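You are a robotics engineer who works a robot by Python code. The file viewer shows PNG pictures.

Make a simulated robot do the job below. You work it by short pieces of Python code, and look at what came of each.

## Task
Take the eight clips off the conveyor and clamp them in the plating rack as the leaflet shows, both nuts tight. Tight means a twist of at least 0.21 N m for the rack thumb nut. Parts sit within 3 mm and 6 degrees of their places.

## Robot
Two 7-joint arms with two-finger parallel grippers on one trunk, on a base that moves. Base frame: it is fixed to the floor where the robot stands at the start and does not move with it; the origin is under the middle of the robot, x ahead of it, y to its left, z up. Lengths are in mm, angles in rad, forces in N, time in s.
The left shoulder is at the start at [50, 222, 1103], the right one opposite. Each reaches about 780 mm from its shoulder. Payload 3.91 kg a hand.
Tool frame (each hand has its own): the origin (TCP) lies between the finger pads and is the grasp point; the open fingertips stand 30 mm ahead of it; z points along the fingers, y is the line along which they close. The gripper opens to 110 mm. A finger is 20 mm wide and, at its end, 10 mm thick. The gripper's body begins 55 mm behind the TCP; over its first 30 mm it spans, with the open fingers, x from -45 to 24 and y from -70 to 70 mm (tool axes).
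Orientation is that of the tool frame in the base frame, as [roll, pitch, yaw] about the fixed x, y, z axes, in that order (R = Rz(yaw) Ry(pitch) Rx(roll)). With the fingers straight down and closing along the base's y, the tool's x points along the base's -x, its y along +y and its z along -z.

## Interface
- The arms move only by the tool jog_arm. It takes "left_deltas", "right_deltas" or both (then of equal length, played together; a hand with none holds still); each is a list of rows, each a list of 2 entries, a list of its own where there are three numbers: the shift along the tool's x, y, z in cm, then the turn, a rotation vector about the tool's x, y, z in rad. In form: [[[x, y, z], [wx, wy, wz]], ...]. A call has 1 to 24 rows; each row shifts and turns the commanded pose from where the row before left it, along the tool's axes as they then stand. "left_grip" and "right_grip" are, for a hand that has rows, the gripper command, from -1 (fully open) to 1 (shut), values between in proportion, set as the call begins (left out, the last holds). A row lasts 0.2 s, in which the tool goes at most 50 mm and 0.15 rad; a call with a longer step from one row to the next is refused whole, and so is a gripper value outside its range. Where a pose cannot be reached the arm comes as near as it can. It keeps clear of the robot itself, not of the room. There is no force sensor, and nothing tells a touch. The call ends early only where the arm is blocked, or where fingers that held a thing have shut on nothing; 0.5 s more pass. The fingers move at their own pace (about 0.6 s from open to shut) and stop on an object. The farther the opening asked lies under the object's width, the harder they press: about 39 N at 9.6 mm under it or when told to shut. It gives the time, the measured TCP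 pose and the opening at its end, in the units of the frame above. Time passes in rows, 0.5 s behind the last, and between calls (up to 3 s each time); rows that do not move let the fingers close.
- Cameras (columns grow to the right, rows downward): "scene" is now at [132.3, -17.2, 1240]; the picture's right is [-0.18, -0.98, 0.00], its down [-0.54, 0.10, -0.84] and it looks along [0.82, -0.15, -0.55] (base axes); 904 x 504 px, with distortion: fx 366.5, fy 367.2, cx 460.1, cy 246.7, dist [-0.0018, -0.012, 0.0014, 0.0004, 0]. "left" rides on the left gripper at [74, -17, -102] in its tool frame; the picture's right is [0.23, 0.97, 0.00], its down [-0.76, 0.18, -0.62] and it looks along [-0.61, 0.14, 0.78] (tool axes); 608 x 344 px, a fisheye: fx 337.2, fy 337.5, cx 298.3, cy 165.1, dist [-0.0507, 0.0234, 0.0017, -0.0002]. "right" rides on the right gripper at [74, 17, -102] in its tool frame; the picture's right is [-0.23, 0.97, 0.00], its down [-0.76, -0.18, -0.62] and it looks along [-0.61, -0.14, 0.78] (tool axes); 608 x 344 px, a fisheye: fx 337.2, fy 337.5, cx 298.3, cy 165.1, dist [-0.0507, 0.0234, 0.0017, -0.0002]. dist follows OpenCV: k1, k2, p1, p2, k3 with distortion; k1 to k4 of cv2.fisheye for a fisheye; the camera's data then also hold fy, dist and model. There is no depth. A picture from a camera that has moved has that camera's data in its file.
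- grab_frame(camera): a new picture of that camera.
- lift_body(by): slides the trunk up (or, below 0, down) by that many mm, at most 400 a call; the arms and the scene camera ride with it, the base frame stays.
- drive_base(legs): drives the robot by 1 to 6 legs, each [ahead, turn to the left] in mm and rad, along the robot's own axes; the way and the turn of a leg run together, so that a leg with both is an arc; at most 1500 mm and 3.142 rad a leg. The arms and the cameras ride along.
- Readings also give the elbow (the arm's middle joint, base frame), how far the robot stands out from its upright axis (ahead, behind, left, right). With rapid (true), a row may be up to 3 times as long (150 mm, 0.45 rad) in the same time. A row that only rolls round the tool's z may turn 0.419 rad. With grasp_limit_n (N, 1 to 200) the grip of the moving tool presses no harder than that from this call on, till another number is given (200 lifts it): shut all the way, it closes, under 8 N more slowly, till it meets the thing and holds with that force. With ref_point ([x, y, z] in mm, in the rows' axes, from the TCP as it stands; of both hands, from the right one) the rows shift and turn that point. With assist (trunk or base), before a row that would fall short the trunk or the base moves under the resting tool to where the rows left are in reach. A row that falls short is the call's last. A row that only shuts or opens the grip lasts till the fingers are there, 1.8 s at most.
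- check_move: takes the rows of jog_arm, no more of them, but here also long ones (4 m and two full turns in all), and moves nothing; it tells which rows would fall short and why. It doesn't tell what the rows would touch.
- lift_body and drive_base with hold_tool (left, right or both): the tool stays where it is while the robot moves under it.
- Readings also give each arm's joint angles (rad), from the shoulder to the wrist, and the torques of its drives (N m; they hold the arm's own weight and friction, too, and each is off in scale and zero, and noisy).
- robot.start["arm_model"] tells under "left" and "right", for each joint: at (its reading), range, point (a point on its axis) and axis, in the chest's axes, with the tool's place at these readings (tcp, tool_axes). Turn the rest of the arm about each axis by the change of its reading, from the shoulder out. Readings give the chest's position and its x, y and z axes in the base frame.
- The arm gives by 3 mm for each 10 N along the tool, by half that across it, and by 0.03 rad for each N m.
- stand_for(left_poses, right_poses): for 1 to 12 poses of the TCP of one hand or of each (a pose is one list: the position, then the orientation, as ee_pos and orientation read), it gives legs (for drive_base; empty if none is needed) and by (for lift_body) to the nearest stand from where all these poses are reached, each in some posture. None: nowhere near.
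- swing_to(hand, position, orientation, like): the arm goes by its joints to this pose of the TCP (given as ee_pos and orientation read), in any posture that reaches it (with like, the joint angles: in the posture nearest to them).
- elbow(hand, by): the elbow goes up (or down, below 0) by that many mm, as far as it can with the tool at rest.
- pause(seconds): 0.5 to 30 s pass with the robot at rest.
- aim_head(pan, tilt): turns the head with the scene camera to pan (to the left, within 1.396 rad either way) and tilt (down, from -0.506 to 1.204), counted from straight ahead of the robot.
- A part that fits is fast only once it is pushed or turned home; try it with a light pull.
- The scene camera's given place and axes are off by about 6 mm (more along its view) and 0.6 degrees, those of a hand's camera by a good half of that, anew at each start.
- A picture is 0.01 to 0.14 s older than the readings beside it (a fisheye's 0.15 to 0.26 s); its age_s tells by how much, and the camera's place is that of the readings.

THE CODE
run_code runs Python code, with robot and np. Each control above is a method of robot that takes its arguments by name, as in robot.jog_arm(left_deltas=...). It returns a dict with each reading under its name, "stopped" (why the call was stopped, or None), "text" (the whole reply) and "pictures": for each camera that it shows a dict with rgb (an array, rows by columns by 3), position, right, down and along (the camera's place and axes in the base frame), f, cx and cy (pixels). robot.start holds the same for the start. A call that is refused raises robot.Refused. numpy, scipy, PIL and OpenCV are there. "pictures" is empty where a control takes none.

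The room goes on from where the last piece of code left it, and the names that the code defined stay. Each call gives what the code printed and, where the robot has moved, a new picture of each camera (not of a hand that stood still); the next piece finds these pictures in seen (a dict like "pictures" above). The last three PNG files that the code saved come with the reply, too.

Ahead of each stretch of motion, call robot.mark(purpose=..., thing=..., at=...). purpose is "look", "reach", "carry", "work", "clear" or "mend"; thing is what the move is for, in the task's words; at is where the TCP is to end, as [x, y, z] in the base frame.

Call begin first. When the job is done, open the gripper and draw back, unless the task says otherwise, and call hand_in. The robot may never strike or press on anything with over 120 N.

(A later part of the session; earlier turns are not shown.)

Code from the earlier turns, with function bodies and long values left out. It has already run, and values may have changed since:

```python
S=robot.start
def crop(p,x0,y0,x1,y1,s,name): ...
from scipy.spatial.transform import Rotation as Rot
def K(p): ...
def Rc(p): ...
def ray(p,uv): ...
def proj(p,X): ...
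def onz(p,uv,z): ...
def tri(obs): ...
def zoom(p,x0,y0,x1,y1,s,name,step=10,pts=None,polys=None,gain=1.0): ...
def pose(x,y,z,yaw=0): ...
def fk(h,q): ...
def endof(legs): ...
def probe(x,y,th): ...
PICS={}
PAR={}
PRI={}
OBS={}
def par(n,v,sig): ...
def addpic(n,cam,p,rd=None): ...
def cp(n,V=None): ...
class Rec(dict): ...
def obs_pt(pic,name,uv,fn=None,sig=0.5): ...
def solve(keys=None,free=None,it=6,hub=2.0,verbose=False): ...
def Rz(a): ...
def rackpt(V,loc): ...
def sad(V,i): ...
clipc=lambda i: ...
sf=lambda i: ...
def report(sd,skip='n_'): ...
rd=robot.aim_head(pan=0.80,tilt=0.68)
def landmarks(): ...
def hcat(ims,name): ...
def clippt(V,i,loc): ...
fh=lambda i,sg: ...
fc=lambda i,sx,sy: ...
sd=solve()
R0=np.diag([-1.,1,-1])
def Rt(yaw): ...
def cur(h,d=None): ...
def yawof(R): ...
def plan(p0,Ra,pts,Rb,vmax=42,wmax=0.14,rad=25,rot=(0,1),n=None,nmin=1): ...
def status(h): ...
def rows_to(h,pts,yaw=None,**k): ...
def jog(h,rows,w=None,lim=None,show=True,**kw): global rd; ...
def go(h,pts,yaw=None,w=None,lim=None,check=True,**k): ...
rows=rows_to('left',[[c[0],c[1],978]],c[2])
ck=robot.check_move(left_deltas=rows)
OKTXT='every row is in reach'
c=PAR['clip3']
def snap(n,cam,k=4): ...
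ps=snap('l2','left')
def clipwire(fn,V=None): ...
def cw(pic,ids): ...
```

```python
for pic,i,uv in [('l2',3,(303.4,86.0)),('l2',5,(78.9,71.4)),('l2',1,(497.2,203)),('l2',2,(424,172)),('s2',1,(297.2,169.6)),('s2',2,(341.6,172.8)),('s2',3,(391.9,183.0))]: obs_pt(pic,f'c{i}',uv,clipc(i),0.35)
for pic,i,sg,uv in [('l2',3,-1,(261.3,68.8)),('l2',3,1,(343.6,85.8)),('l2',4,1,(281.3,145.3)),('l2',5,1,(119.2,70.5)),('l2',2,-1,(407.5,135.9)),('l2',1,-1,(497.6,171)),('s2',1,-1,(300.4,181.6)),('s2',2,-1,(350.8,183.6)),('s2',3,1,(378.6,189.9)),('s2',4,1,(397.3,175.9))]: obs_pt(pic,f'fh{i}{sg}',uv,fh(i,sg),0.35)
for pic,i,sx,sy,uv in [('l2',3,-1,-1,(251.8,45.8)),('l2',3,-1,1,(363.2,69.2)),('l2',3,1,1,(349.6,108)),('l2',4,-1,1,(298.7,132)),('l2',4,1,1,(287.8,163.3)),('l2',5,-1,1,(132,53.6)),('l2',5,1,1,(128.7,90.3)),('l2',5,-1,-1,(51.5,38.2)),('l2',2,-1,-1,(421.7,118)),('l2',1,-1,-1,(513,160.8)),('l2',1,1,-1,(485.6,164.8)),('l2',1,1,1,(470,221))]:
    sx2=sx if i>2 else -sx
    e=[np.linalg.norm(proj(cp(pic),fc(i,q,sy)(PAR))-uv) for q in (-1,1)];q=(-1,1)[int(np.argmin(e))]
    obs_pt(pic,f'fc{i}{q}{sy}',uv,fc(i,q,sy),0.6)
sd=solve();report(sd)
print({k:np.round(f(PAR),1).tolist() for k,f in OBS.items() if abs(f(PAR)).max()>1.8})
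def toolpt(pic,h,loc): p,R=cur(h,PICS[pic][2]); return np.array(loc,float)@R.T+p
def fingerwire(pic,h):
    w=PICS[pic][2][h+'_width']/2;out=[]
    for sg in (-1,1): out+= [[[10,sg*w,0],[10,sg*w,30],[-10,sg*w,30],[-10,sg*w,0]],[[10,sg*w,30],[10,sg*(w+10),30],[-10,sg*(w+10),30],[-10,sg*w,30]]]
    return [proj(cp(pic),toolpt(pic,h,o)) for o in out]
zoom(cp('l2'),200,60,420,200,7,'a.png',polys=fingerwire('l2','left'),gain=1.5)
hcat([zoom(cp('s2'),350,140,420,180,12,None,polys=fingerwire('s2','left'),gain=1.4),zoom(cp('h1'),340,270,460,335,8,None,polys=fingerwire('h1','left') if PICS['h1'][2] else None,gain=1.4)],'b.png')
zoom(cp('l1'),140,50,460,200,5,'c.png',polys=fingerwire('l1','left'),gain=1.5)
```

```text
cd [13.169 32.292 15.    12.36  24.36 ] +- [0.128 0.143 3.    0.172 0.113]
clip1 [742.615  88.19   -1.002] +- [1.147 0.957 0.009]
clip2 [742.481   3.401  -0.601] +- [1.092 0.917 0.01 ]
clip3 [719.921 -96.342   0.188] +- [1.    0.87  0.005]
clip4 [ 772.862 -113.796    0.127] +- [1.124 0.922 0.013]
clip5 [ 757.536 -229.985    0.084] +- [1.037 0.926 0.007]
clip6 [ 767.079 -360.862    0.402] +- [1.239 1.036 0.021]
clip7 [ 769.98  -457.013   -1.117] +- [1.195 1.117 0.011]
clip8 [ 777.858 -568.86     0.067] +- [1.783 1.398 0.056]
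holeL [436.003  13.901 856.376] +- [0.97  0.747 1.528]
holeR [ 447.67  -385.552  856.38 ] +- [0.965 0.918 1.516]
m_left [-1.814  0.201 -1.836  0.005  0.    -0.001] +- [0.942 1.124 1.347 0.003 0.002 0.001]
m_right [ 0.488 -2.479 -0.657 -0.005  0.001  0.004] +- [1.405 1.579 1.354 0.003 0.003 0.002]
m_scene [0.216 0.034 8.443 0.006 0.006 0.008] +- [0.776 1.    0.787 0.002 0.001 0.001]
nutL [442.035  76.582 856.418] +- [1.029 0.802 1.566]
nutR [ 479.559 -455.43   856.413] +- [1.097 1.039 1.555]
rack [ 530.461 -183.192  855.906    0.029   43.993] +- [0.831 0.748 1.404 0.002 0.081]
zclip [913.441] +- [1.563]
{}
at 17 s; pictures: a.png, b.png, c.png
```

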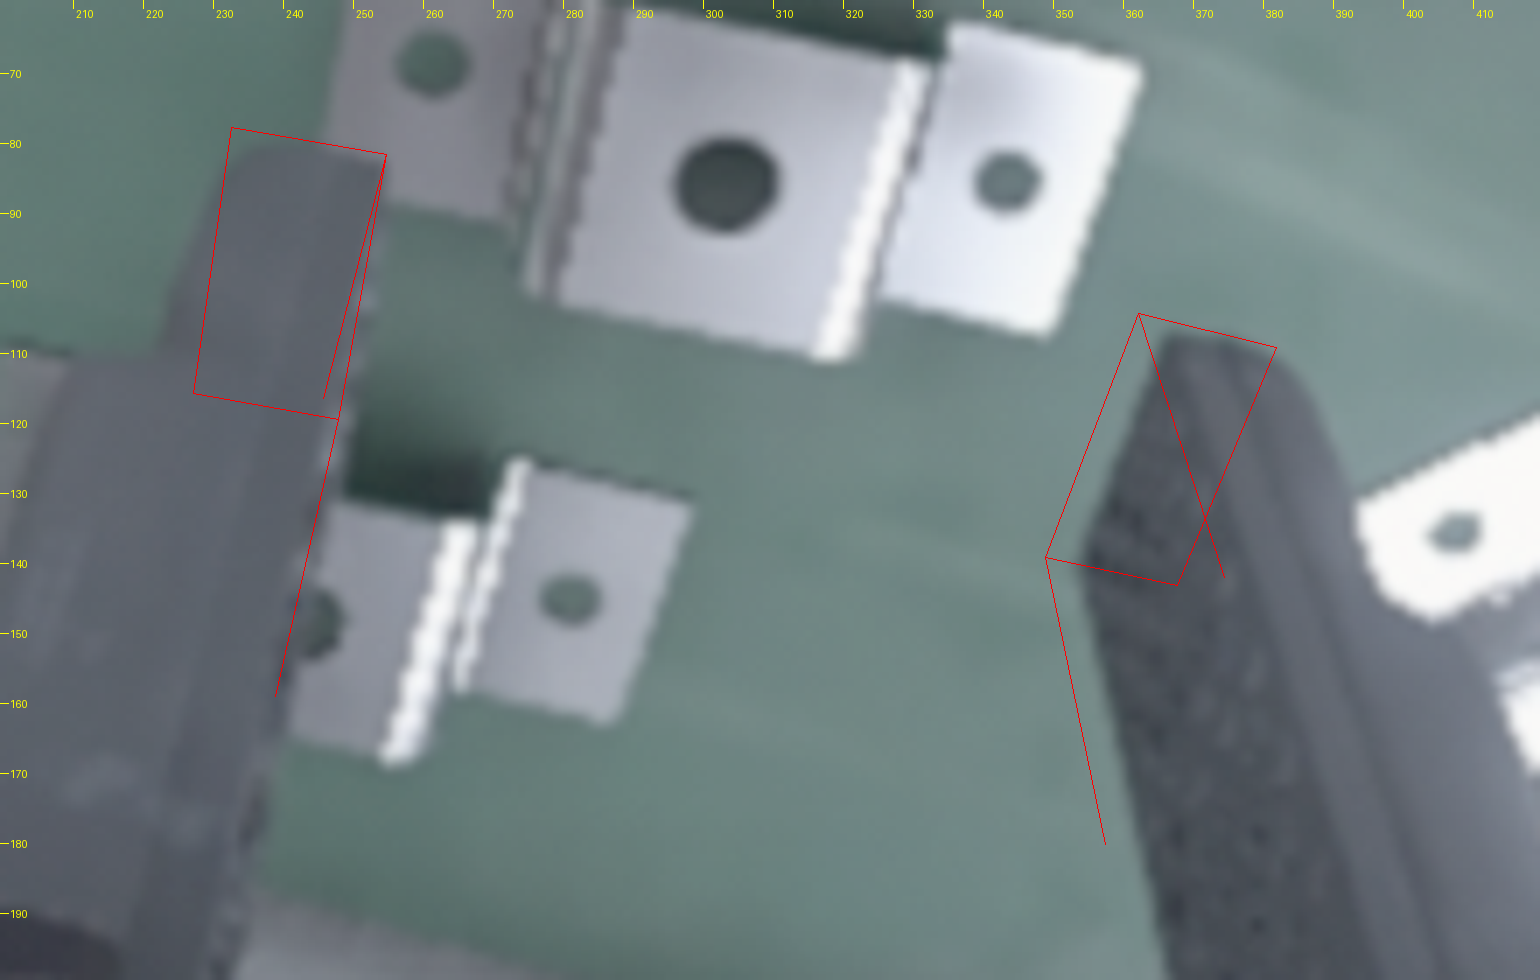

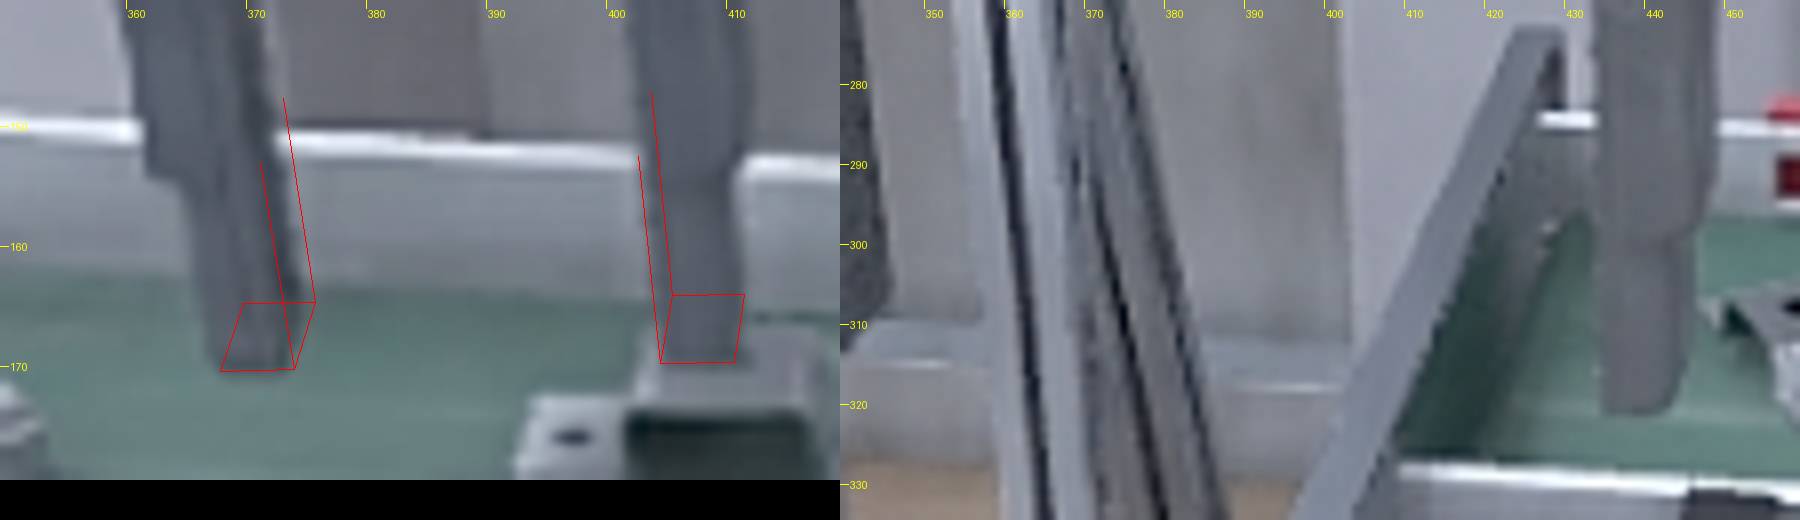

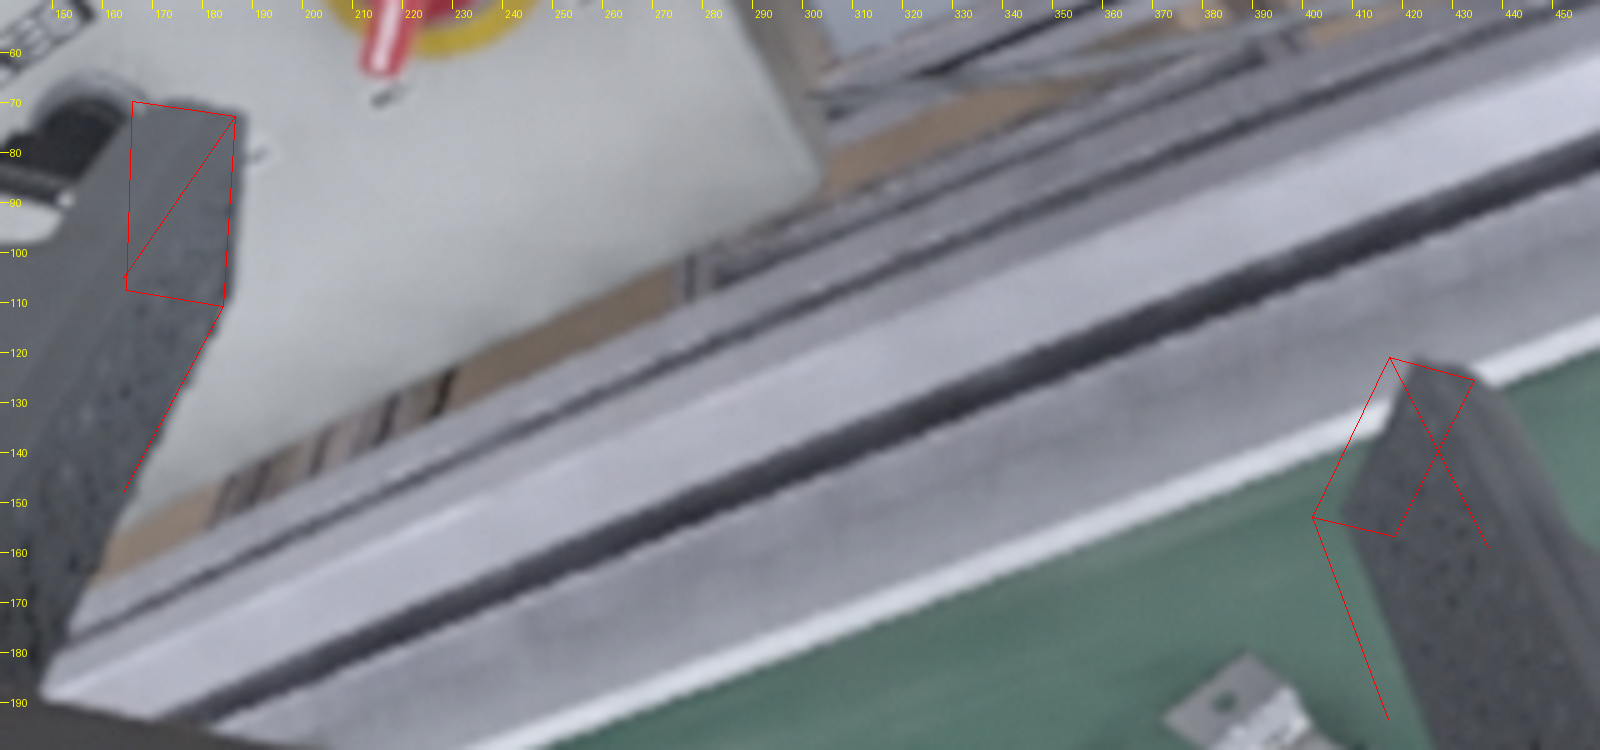

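```python
for n in ('s0','h1','h2','h3','l0','r0'): PICS[n]=(PICS[n][0],PICS[n][1],S)
par('fg',[10,0,30],[0.4,0.5,0.4]);par('fo_left',0,0.4);par('fo_right',0,0.4)
def obs_finger(pic,h,sx,sy,uv,sig=0.8):
    def f(V):
        V2=V
        if PICS[pic][0]==h: V2={'m_'+h:V['m_'+h],'n_'+pic:np.zeros(6)}
        g=V['fg'];w=PICS[pic][2][h+'_width']/2
        return (proj(cp(pic,V2),toolpt(pic,h,[sx*g[0],sy*(w+g[1])+V['fo_'+h][0],g[2]]))-uv)/sig
    OBS[(pic,f'f{h}{sx}{sy}')]=f
for a in [('l2','left',1,-1,(254.9,82.2)),('l2','left',1,1,(365.8,106)),('l2','left',-1,1,(352.7,140)),('l1','left',1,-1,(189,72)),('l1','left',-1,-1,(186.3,108.5)),('l1','left',1,1,(422.2,120.5)),('l1','left',-1,1,(407,152)),('s2','left',1,1,(373.2,170.7)),('s2','left',1,-1,(404.6,170.2))]: obs_finger(*a)
sd=solve();report(sd)
print({k:np.round(f(PAR),1).tolist() for k,f in OBS.items() if abs(f(PAR)).max()>1.8})
for n,h in (('l0','left'),('l1','left'),('l2','left'),('r0','right'),('r1','right')):
    p,R=cur(h,PICS[n][2]);print(n,R.T@(PICS[n][1]['position']-p),R.T@PICS[n][1]['along'])
zoom(cp('r1'),150,60,470,190,5,'c.png',polys=fingerwire('r1','right'),gain=1.5)
```

```text
cd [13.177 32.312 15.    12.373 24.375] +- [0.127 0.138 3.    0.171 0.109]
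clip1 [743.483  87.319  -1.002] +- [0.702 0.664 0.009]
clip2 [743.25    2.418  -0.602] +- [0.654 0.564 0.01 ]
clip3 [720.567 -97.398   0.187] +- [0.572 0.474 0.005]
clip4 [ 773.492 -114.9      0.125] +- [0.723 0.522 0.012]
clip5 [ 758.025 -231.106    0.082] +- [0.627 0.547 0.006]
clip6 [ 767.457 -362.134    0.402] +- [0.909 0.614 0.021]
clip7 [ 770.261 -458.419   -1.118] +- [0.889 0.633 0.011]
clip8 [ 778.017 -570.293    0.066] +- [1.548 1.012 0.056]
fg [ 9.701  0.628 30.019] +- [0.157 0.236 0.387]
fo_left [0.257] +- [0.364]
holeL [436.352  13.191 856.398] +- [0.848 0.557 1.097]
holeR [ 447.679 -386.476  856.405] +- [0.836 0.685 1.083]
m_left [-3.13   0.181 -1.747  0.006  0.    -0.002] +- [0.442 0.47  0.79  0.002 0.001 0.001]
m_right [ 0.084 -2.298 -0.69  -0.004  0.002  0.003] +- [1.377 1.526 1.138 0.003 0.002 0.002]
m_scene [ 0.649 -0.247  8.438  0.006  0.005  0.008] +- [0.707 0.886 0.575 0.001 0.001 0.001]
nutL [442.431  75.892 856.449] +- [0.903 0.616 1.13 ]
nutR [ 479.518 -456.417  856.448] +- [0.954 0.803 1.117]
rack [ 530.763 -184.11   855.88     0.028   44.01 ] +- [0.605 0.447 0.873 0.002 0.073]
zclip [913.405] +- [0.867]
{('l2', 'fleft1-1'): [2.5, -0.9]}
l0 [  73.992  -16.704 -101.916] [-0.607  0.142  0.782]
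l1 [  74.304  -17.22  -102.207] [-0.606  0.142  0.782]
l2 [  73.733  -18.48  -102.352] [-0.61   0.144  0.78 ]
r0 [  73.193   16.595 -102.257] [-0.607 -0.143  0.782]
r1 [  73.084   15.452 -101.982] [-0.606 -0.139  0.783]
at 17 s; pictures: c.png
```

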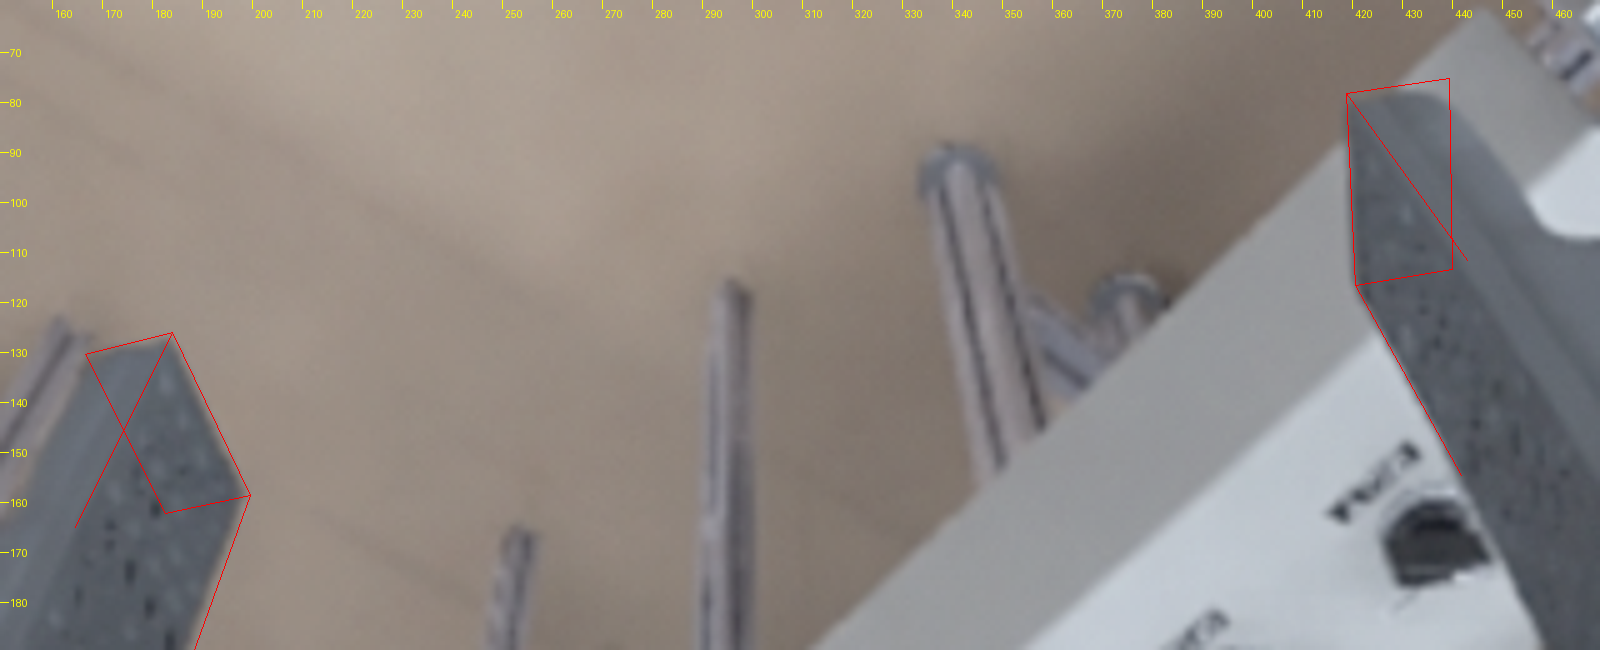

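```python
def mount(h):
    sg=1 if h=='left' else -1
    az=np.arcsin(0.2283)*sg;el=np.arcsin(0.6227)
    right=np.array([np.sin(az),np.cos(az),0]);inw=np.array([-np.cos(az),np.sin(az),0])
    along=inw*np.sin(el)+np.array([0,0,np.cos(el)]);down=np.cross(along,right)
    return np.array([73.8,-17.3*sg,-102.1]),np.array([right,down,along])
def campose(h,p):
    t,M=mount(h);R=Rc(p).T@M
    return p['position']-R@t,R
for n,h in (('l0','left'),('l1','left'),('l2','left'),('r0','right'),('r1','right')):
    p,R=cur(h,PICS[n][2]);p2,R2=campose(h,PICS[n][1]);d=PICS[n][2]
    pf,Rf,_=fk(h,d[h+'_joint angles']);A=np.array(d['chest axes']).T
    print(n,p,'%.4f'%yawof(R),1000*R[:2,2],'|',p2,'%.4f'%yawof(R2),1000*R2[:2,2],'|',A@pf+d['chest position'])
print({n:PAR['n_'+n]*[1,1,1,1000,1000,1000] for n in PICS})
```

```text
l0 [ 504.7  139.4 1069.2] -0.0006 [-1.    -0.592] | [ 504.62   139.975 1069.094] 0.0001 [ 0.216 -1.29 ] | [ 503.75   139.122 1069.882]
l1 [ 546.7 -480.  1069.2] -0.6626 [0.251 0.321] | [ 546.388 -479.614 1069.328] -0.6627 [0.635 0.504] | [ 546.491 -479.201 1068.973]
l2 [718.  -97.  974.5] 0.1826 [ 0.471 -2.55 ] | [718.673 -97.844 975.114] 0.1830 [4.441 0.166] | [718.798 -97.419 975.097]
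r0 [ 290.3 -180.4 1173.5] 0.0004 [-0.001  2.593] | [ 290.952 -181.244 1173.712] 0.0002 [0.474 1.362] | [ 289.695 -180.76  1173.859]
r1 [ 181.  -598.9 1172.8] -0.6636 [ 0.423 -1.083] | [ 180.619 -600.458 1172.579] -0.6621 [1.447 1.532] | [ 181.085 -599.266 1173.331]
{'s0': array([0.013, 0.043, 0.051, 0.181, 0.195, 0.036]), 'h1': array([ 0.09 , -0.031,  0.102,  0.02 ,  0.22 ,  0.343]), 'h2': array([-0.004, -0.009, -0.04 , -0.282, -0.321,  0.491]), 'h3': array([-0.132, -0.064, -0.089,  0.343,  0.386, -0.665]), 'l0': array([ 0.158,  0.079,  0.135,  0.548, -1.016,  0.138]), 'r0': array([ 0.035, -0.093, -0.054, -0.521, -0.256,  0.389]), 's1': array([ 0.009,  0.061, -0.011, -0.101, -0.184, -0.214]), 'l1': array([-0.106, -0.009,  0.011,  0.068,  0.423,  0.26 ]), 'r1': array([-0.034,  0.054,  0.051,  0.342,  0.33 , -0.264]), 'l2': array([ 0.115, -0.039, -0.187, -0.288,  0.038, -0.761]), 's2': array([ 0.028, -0.003,  0.002, -0.061, -0.211,  0.128])}
at 17 s; pictures: none, as the robot has not moved
```

```python
def fkpose(h,d):
    pf,Rf,_=fk(h,d[h+'_joint angles']);A=np.array(d['chest axes']).T;U,_,Vt=np.linalg.svd(A@Rf)
    return A@pf+d['chest position'],U@Vt
def fused(h,d,p=None):
    L=[cur(h,d),fkpose(h,d)];w=[1,.6]
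    if p is not None: L.append(campose(h,p));w.append(1)
    return np.average([a for a,_ in L],0,w),Rot.from_matrix([b for _,b in L]).mean(w).as_matrix()
def fixpic(n):
    cam,p,d=PICS[n]
    if cam=='scene' or 'tool' in p: return
    p=dict(p);T,R=fused(cam,d,p);t,M=mount(cam);p['tool']=(T,R);p['position']=T+R@t
    p['right'],p['down'],p['along']=M@R.T;p.pop('_R',None);PICS[n]=(cam,p,d);PRI['n_'+n]=(np.zeros(6),np.array([.3,.3,.3,.0009,.0009,.0009]))
for n in list(PICS):
    fixpic(n)
    if PICS[n][0]=='scene': PRI['n_'+n]=(np.zeros(6),np.array([.4,.4,.4,.0013,.0013,.0013]))
def snap(n,cam,k=3):
    ps=[robot.grab_frame(camera=cam)['pictures'][cam] for _ in range(k)]
    p=dict(ps[-1]); p['rgb']=np.mean([q['rgb'].astype(float) for q in ps],0).round().astype(np.uint8)
    addpic(n,cam,p,rd);fixpic(n);return n
def hc(pic,V=None):
    V=PAR if V is None else V
    h,p,_=PICS[pic];t,M=mount(h);m=V['m_'+h];q=dict(p);q['position']=t+m[:3]@M
    q['right'],q['down'],q['along']=Rot.from_rotvec(m[3:]).as_matrix()@M;return q
def toolof(pic,V=None):
    a,b=cp(pic,V),hc(pic,V);R=Rc(a).T@Rc(b);return a['position']-R@b['position'],R
def obs_finger(pic,h,sx,sy,uv,sig=0.8):
    T,R=fused(h,PICS[pic][2]);w=PICS[pic][2][h+'_width']/2
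    def f(V):
        g=V['fg'];X=np.array([sx*g[0],sy*(w+g[1])+V['fo_'+h][0],g[2]])
        if PICS[pic][0]==h: return (proj(hc(pic,V),X)-uv)/sig
        return (proj(cp(pic,V),T+R@X)-uv)/sig
    OBS[(pic,f'f{h}{sx}{sy}')]=f
for a in [('l2','left',1,-1,(254.9,82.2)),('l2','left',1,1,(365.8,106)),('l2','left',-1,1,(352.7,140)),('l1','left',1,-1,(189,72)),('l1','left',-1,-1,(186.3,108.5)),('l1','left',1,1,(422.2,120.5)),('l1','left',-1,1,(407,152)),('s2','left',1,1,(373.2,170.7)),('s2','left',1,-1,(404.6,170.2)),
 ('r1','right',1,-1,(182.8,127)),('r1','right',-1,-1,(198.3,158.3)),('r1','right',1,1,(418.7,80.5)),('r1','right',-1,1,(420.8,116.5))]: obs_finger(*a)
sd=solve();report(sd)
print({k:np.round(f(PAR),1).tolist() for k,f in OBS.items() if abs(f(PAR)).max()>1.8})
print(toolof('l2'))
def go(h,pts,yaw=None,w=None,lim=None,check=True,frm=None,**k):
    p,R=toolof(frm) if isinstance(frm,str) else (frm if frm is not None else fused(h,rd))
    Rb=R if yaw is None else (Rt(yaw) if np.ndim(yaw)==0 else yaw)
    rows=plan(p,R,pts,Rb,**k)
    if check:
        c=robot.check_move(**{h+'_deltas':rows})
        if c['text']!=OKTXT: raise RuntimeError(c['text'])
    print('rows',len(rows),'target',np.array(pts[-1],float),'%.4f'%yawof(Rb))
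    return jog(h,rows,w,lim)
c=PAR['clip3'];ZG=PAR['zclip'][0]-PAR['cd'][3]+2.7+30
robot.mark(purpose="reach",thing="clip",at=[c[0],c[1],ZG])
go('left',[[c[0],c[1],ZG]],c[2],frm='l2',vmax=20)
snap('l3','left');print(toolof('l3'))
zoom(cp('l3'),210,60,410,200,8,'a.png',polys=cw('l3',[3]),gain=1.2)
```

```text
cd [13.169 32.301 15.    12.363 24.366] +- [0.127 0.138 3.    0.172 0.109]
clip1 [743.183  87.183  -1.002] +- [0.706 0.669 0.009]
clip2 [743.021   2.34   -0.601] +- [0.661 0.565 0.01 ]
clip3 [720.431 -97.43    0.187] +- [0.581 0.469 0.005]
clip4 [ 773.344 -114.893    0.127] +- [0.731 0.516 0.012]
clip5 [ 757.974 -231.043    0.084] +- [0.634 0.536 0.006]
clip6 [ 767.521 -362.152    0.402] +- [0.921 0.605 0.021]
clip7 [ 770.39  -458.475   -1.118] +- [0.904 0.622 0.011]
clip8 [ 778.197 -570.333    0.066] +- [1.579 1.019 0.056]
fg [ 9.727  0.701 30.045] +- [0.13  0.229 0.386]
fo_left [0.259] +- [0.361]
fo_right [0.05] +- [0.374]
holeL [436.139  13.062 856.663] +- [0.831 0.56  1.097]
holeR [ 447.669 -386.514  856.666] +- [0.81  0.677 1.083]
m_left [-3.662  0.131 -1.91   0.007 -0.001 -0.002] +- [0.438 0.467 0.805 0.002 0.001 0.001]
m_right [-0.92  -1.945 -0.941 -0.004  0.001  0.004] +- [0.576 0.436 0.779 0.002 0.002 0.001]
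m_scene [ 0.707 -0.314  8.437  0.006  0.005  0.008] +- [0.734 0.918 0.637 0.002 0.001 0.001]
nutL [442.176  75.725 856.719] +- [0.892 0.63  1.134]
nutR [ 479.544 -456.438  856.713] +- [0.941 0.788 1.121]
rack [ 530.725 -184.195  856.068    0.028   43.995] +- [0.622 0.443 0.896 0.002 0.074]
zclip [913.533] +- [0.886]
{}
(array([718.303, -97.469, 975.066]), array([[-0.983, -0.181,  0.003],
       [-0.181,  0.983, -0.001],
       [-0.002, -0.001, -1.   ]]))
rows 3 target [720.431 -97.43  933.87 ] 0.1875
left t 18.6 p [722.1 -98.6 932.8] yaw 0.1816 tilt [-0.006 -0.002] w 49.5 
  q [1.682, 1.389, -1.641, 1.328, 1.585, -1.62, 0.784] tau [7.17, -0.81, 6.23, -0.89, -0.04, 0.0, -0.1] elbow [474.0, 47.6, 1108.7] STOP: None
(array([721.753, -98.408, 932.949]), array([[-0.983, -0.181, -0.007],
       [-0.181,  0.984, -0.001],
       [ 0.007,  0.   , -1.   ]]))
at 19 s; pictures: scene, left, a.png
```

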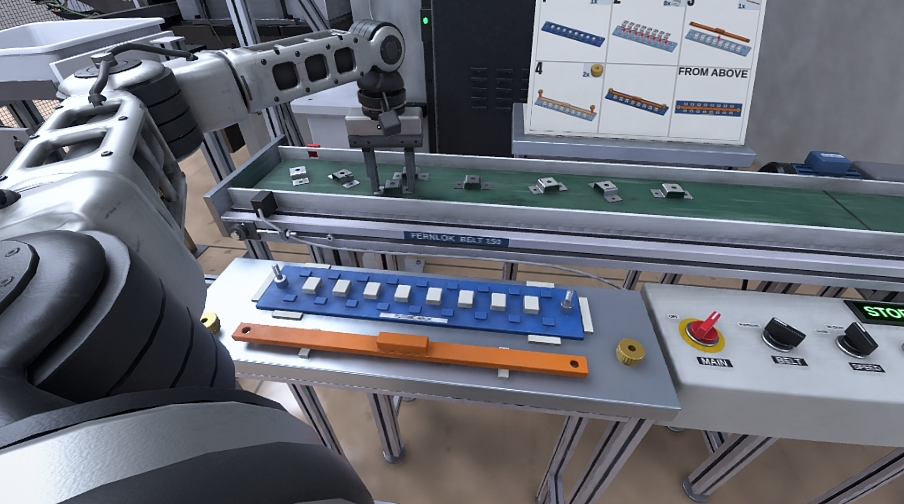

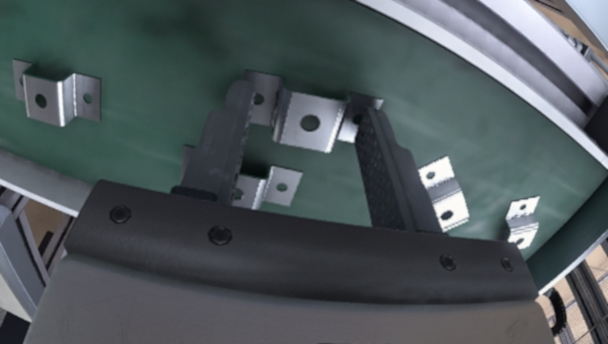

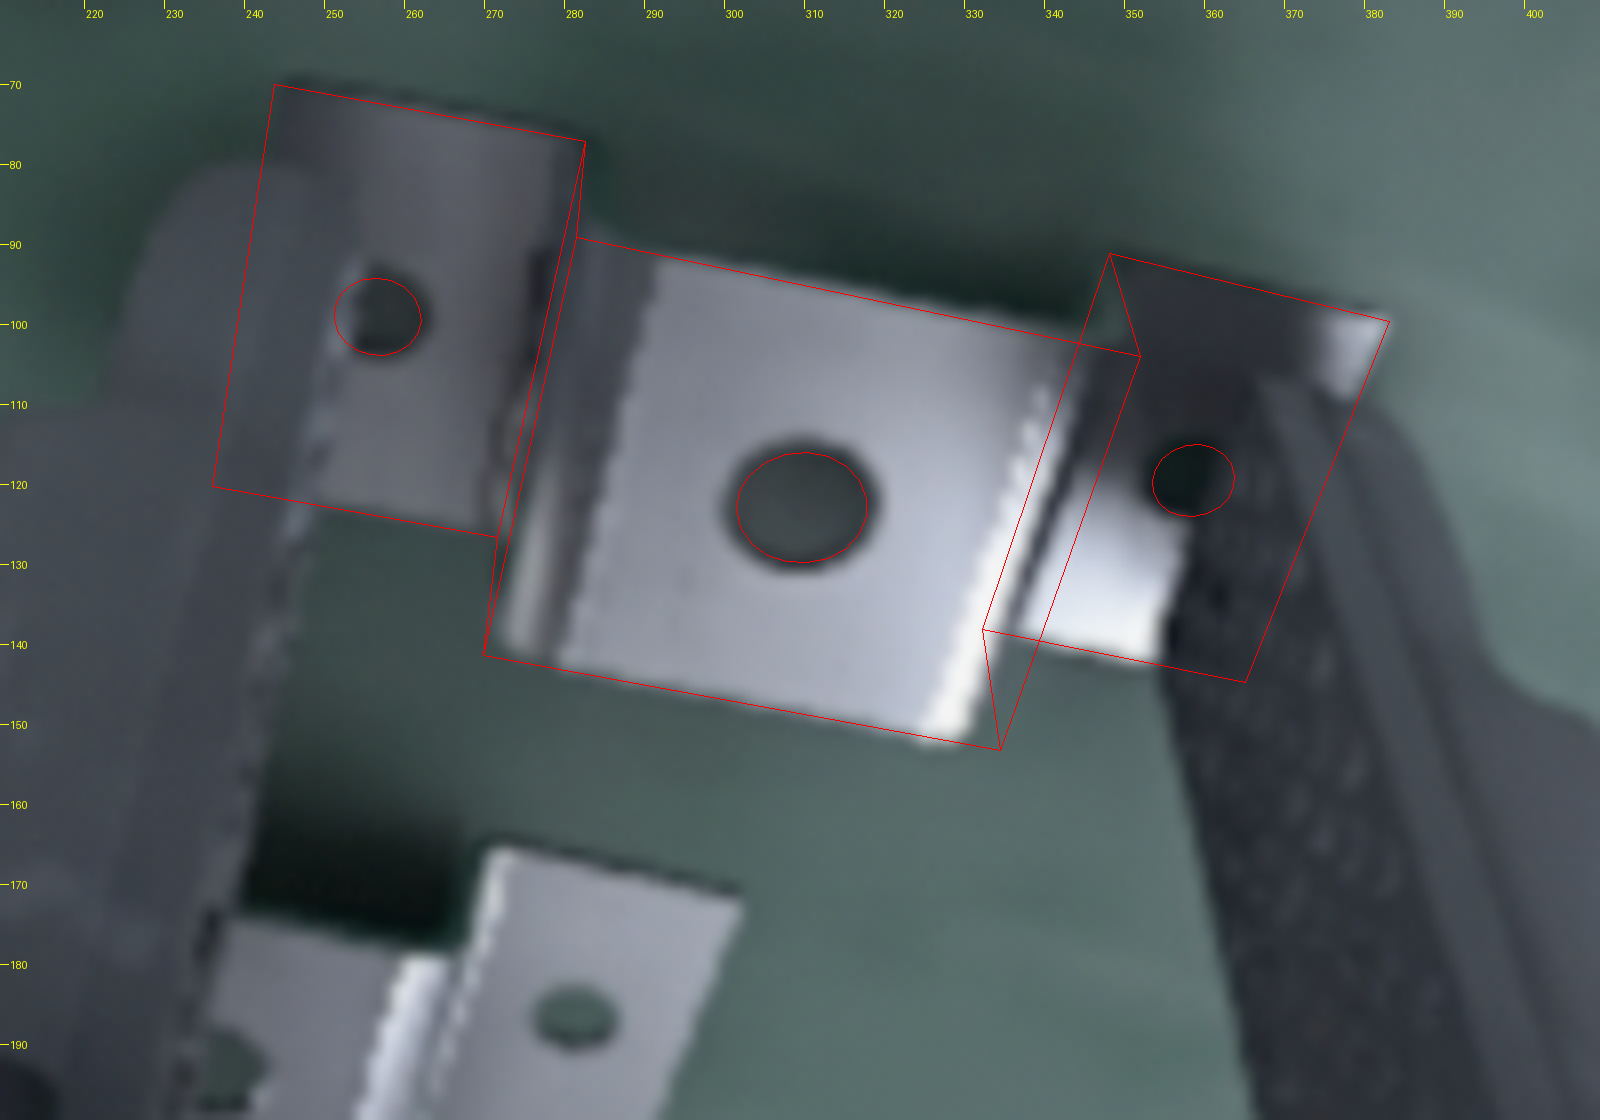

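```python
obs_pt('l3','c3',(309.6,122.7),clipc(3),0.35);obs_pt('l3','fh41',(281.3,186.8),fh(4,1),0.35);obs_pt('l3','fc3-11',(383.3,98.8),fc(3,-1,1),0.6);obs_pt('l3','fc4-11',(302.8,171.8),fc(4,-1,1),0.6)
Z=[[0,0,0],[0,0,0]]
robot.mark(purpose="reach",thing="clip",at=list(rd['left_ee_pos']))
jog('left',[Z],w=0,lim=20)
snap('l4','left');print(toolof('l4'))
zoom(cp('l4'),210,60,410,200,8,'a.png',polys=cw('l4',[3]),gain=1.2)
for z in (915,920,925,930): print(z,onz(cp('s2'),(400,198.5),z),onz(cp('l2'),(455,52),z))
```

```text
left t 19.7 p [722.2 -98.4 932.8] yaw 0.1906 tilt [-0.007 -0.002] w 29.2 
  q [1.681, 1.391, -1.639, 1.328, 1.585, -1.62, 0.791] tau [7.72, -1.13, 5.93, -0.64, 0.01, -0.04, 0.0] elbow [474.7, 49.0, 1110.5] STOP: None
(array([722.124, -97.832, 932.756]), array([[-0.982, -0.188, -0.006],
       [-0.188,  0.982, -0.002],
       [ 0.006, -0.001, -1.   ]]))
915 [ 672.732 -124.778  915.   ] [663.511 -31.941 915.   ]
920 [ 664.981 -127.456  920.   ] [663.07  -34.985 920.   ]
925 [ 657.23  -130.134  925.   ] [662.628 -38.03  925.   ]
930 [ 649.48  -132.811  930.   ] [662.187 -41.074 930.   ]
at 20 s; pictures: scene, left, a.png
```

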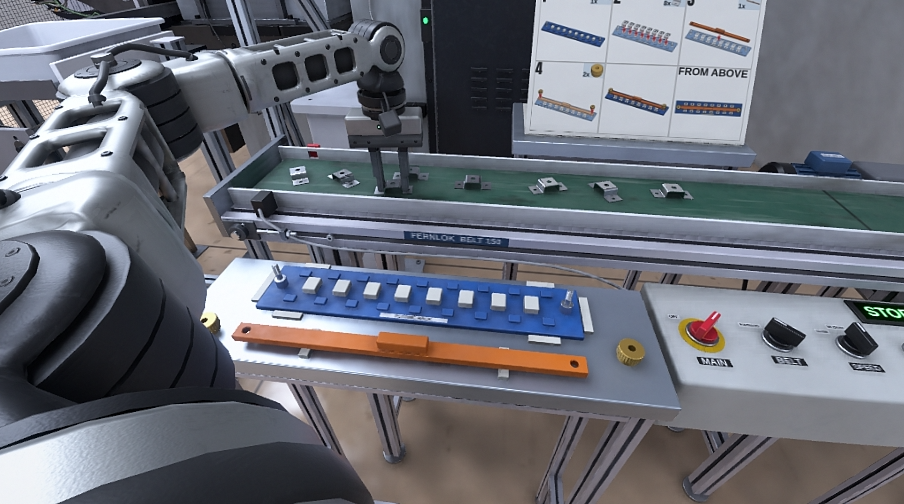

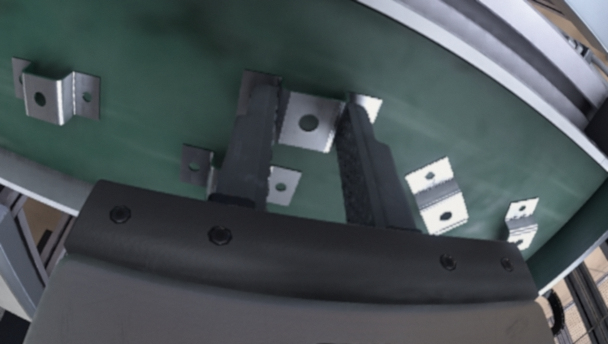

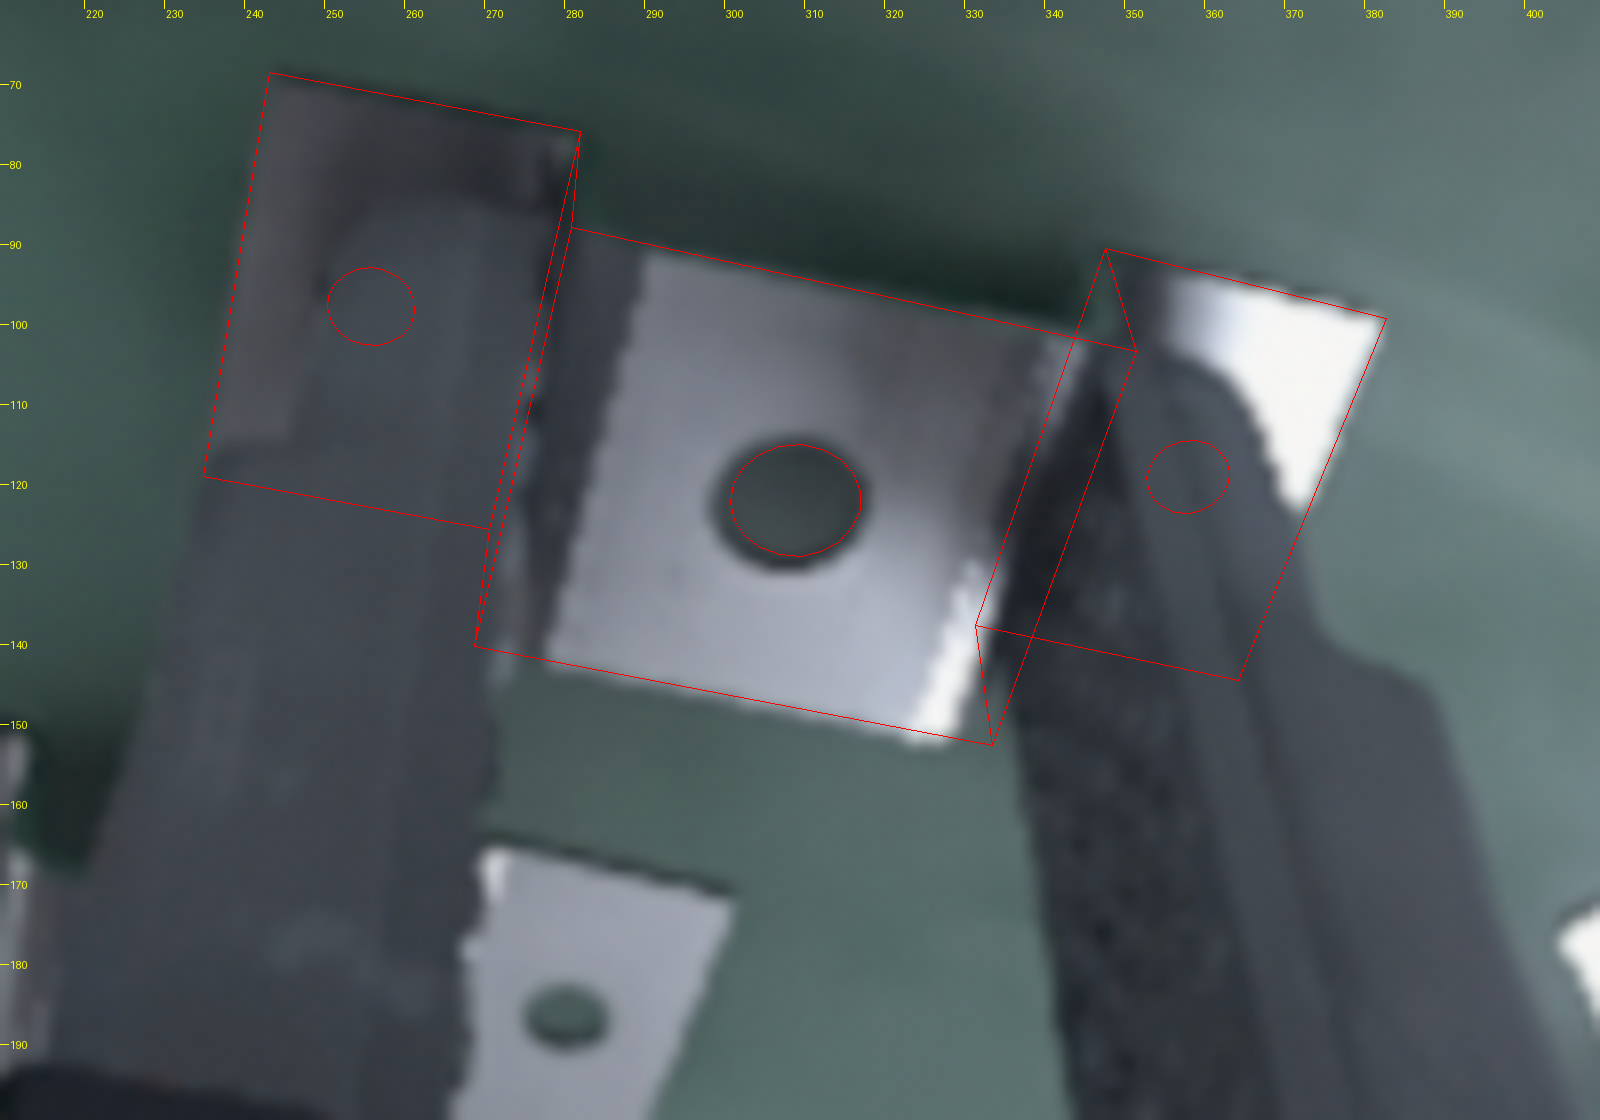

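```python
obs_pt('l4','c2',(447,216),clipc(2),1.0)
def carry(h,i,zh=905,off=(0,0)):
    p,R=fused(h,rd);t=sad(PAR,i);yw=PAR['rack'][3]+(-np.pi/2 if h=='left' else np.pi/2)
    t=t-Rt(yw)@np.array([off[0],off[1],0])
    robot.mark(purpose="carry",thing="clip",at=[t[0],t[1],879])
    return go(h,[[p[0],p[1],985],[t[0]+10,t[1],968],[t[0],t[1],zh]],yw,rad=40,rot=(0.08,0.97),wmax=0.148)
carry('left',4,off=(1.7,0))
snap('l5','left');snap('s5','scene');print(toolof('l5'))
zoom(cp('l5'),170,0,450,220,6,'a.png',pts=proj(cp('l5'),landmarks()[:8]),gain=1.2)
zoom(cp('s5'),340,240,470,330,12,'b.png',pts=proj(cp('s5'),landmarks()[:8]),gain=1.2)
```

```text
rows 15 target [ 530.154 -163.906  905.   ] -1.5427
left t 23.2 p [ 527.8 -160.3  903.4] yaw -1.5446 tilt [0.007 0.003] w 29.1 
  q [1.564, 1.667, -1.602, 2.25, 1.541, -1.543, -0.298] tau [4.48, 0.41, 5.71, -0.16, 0.05, -0.12, -0.08] elbow [417.1, 102.3, 1103.5] STOP: None
(array([ 527.888, -160.331,  902.975]), array([[-0.025,  1.   ,  0.005],
       [ 1.   ,  0.025,  0.003],
       [ 0.003,  0.006, -1.   ]]))
at 23 s; pictures: scene, left, a.png, b.png
```

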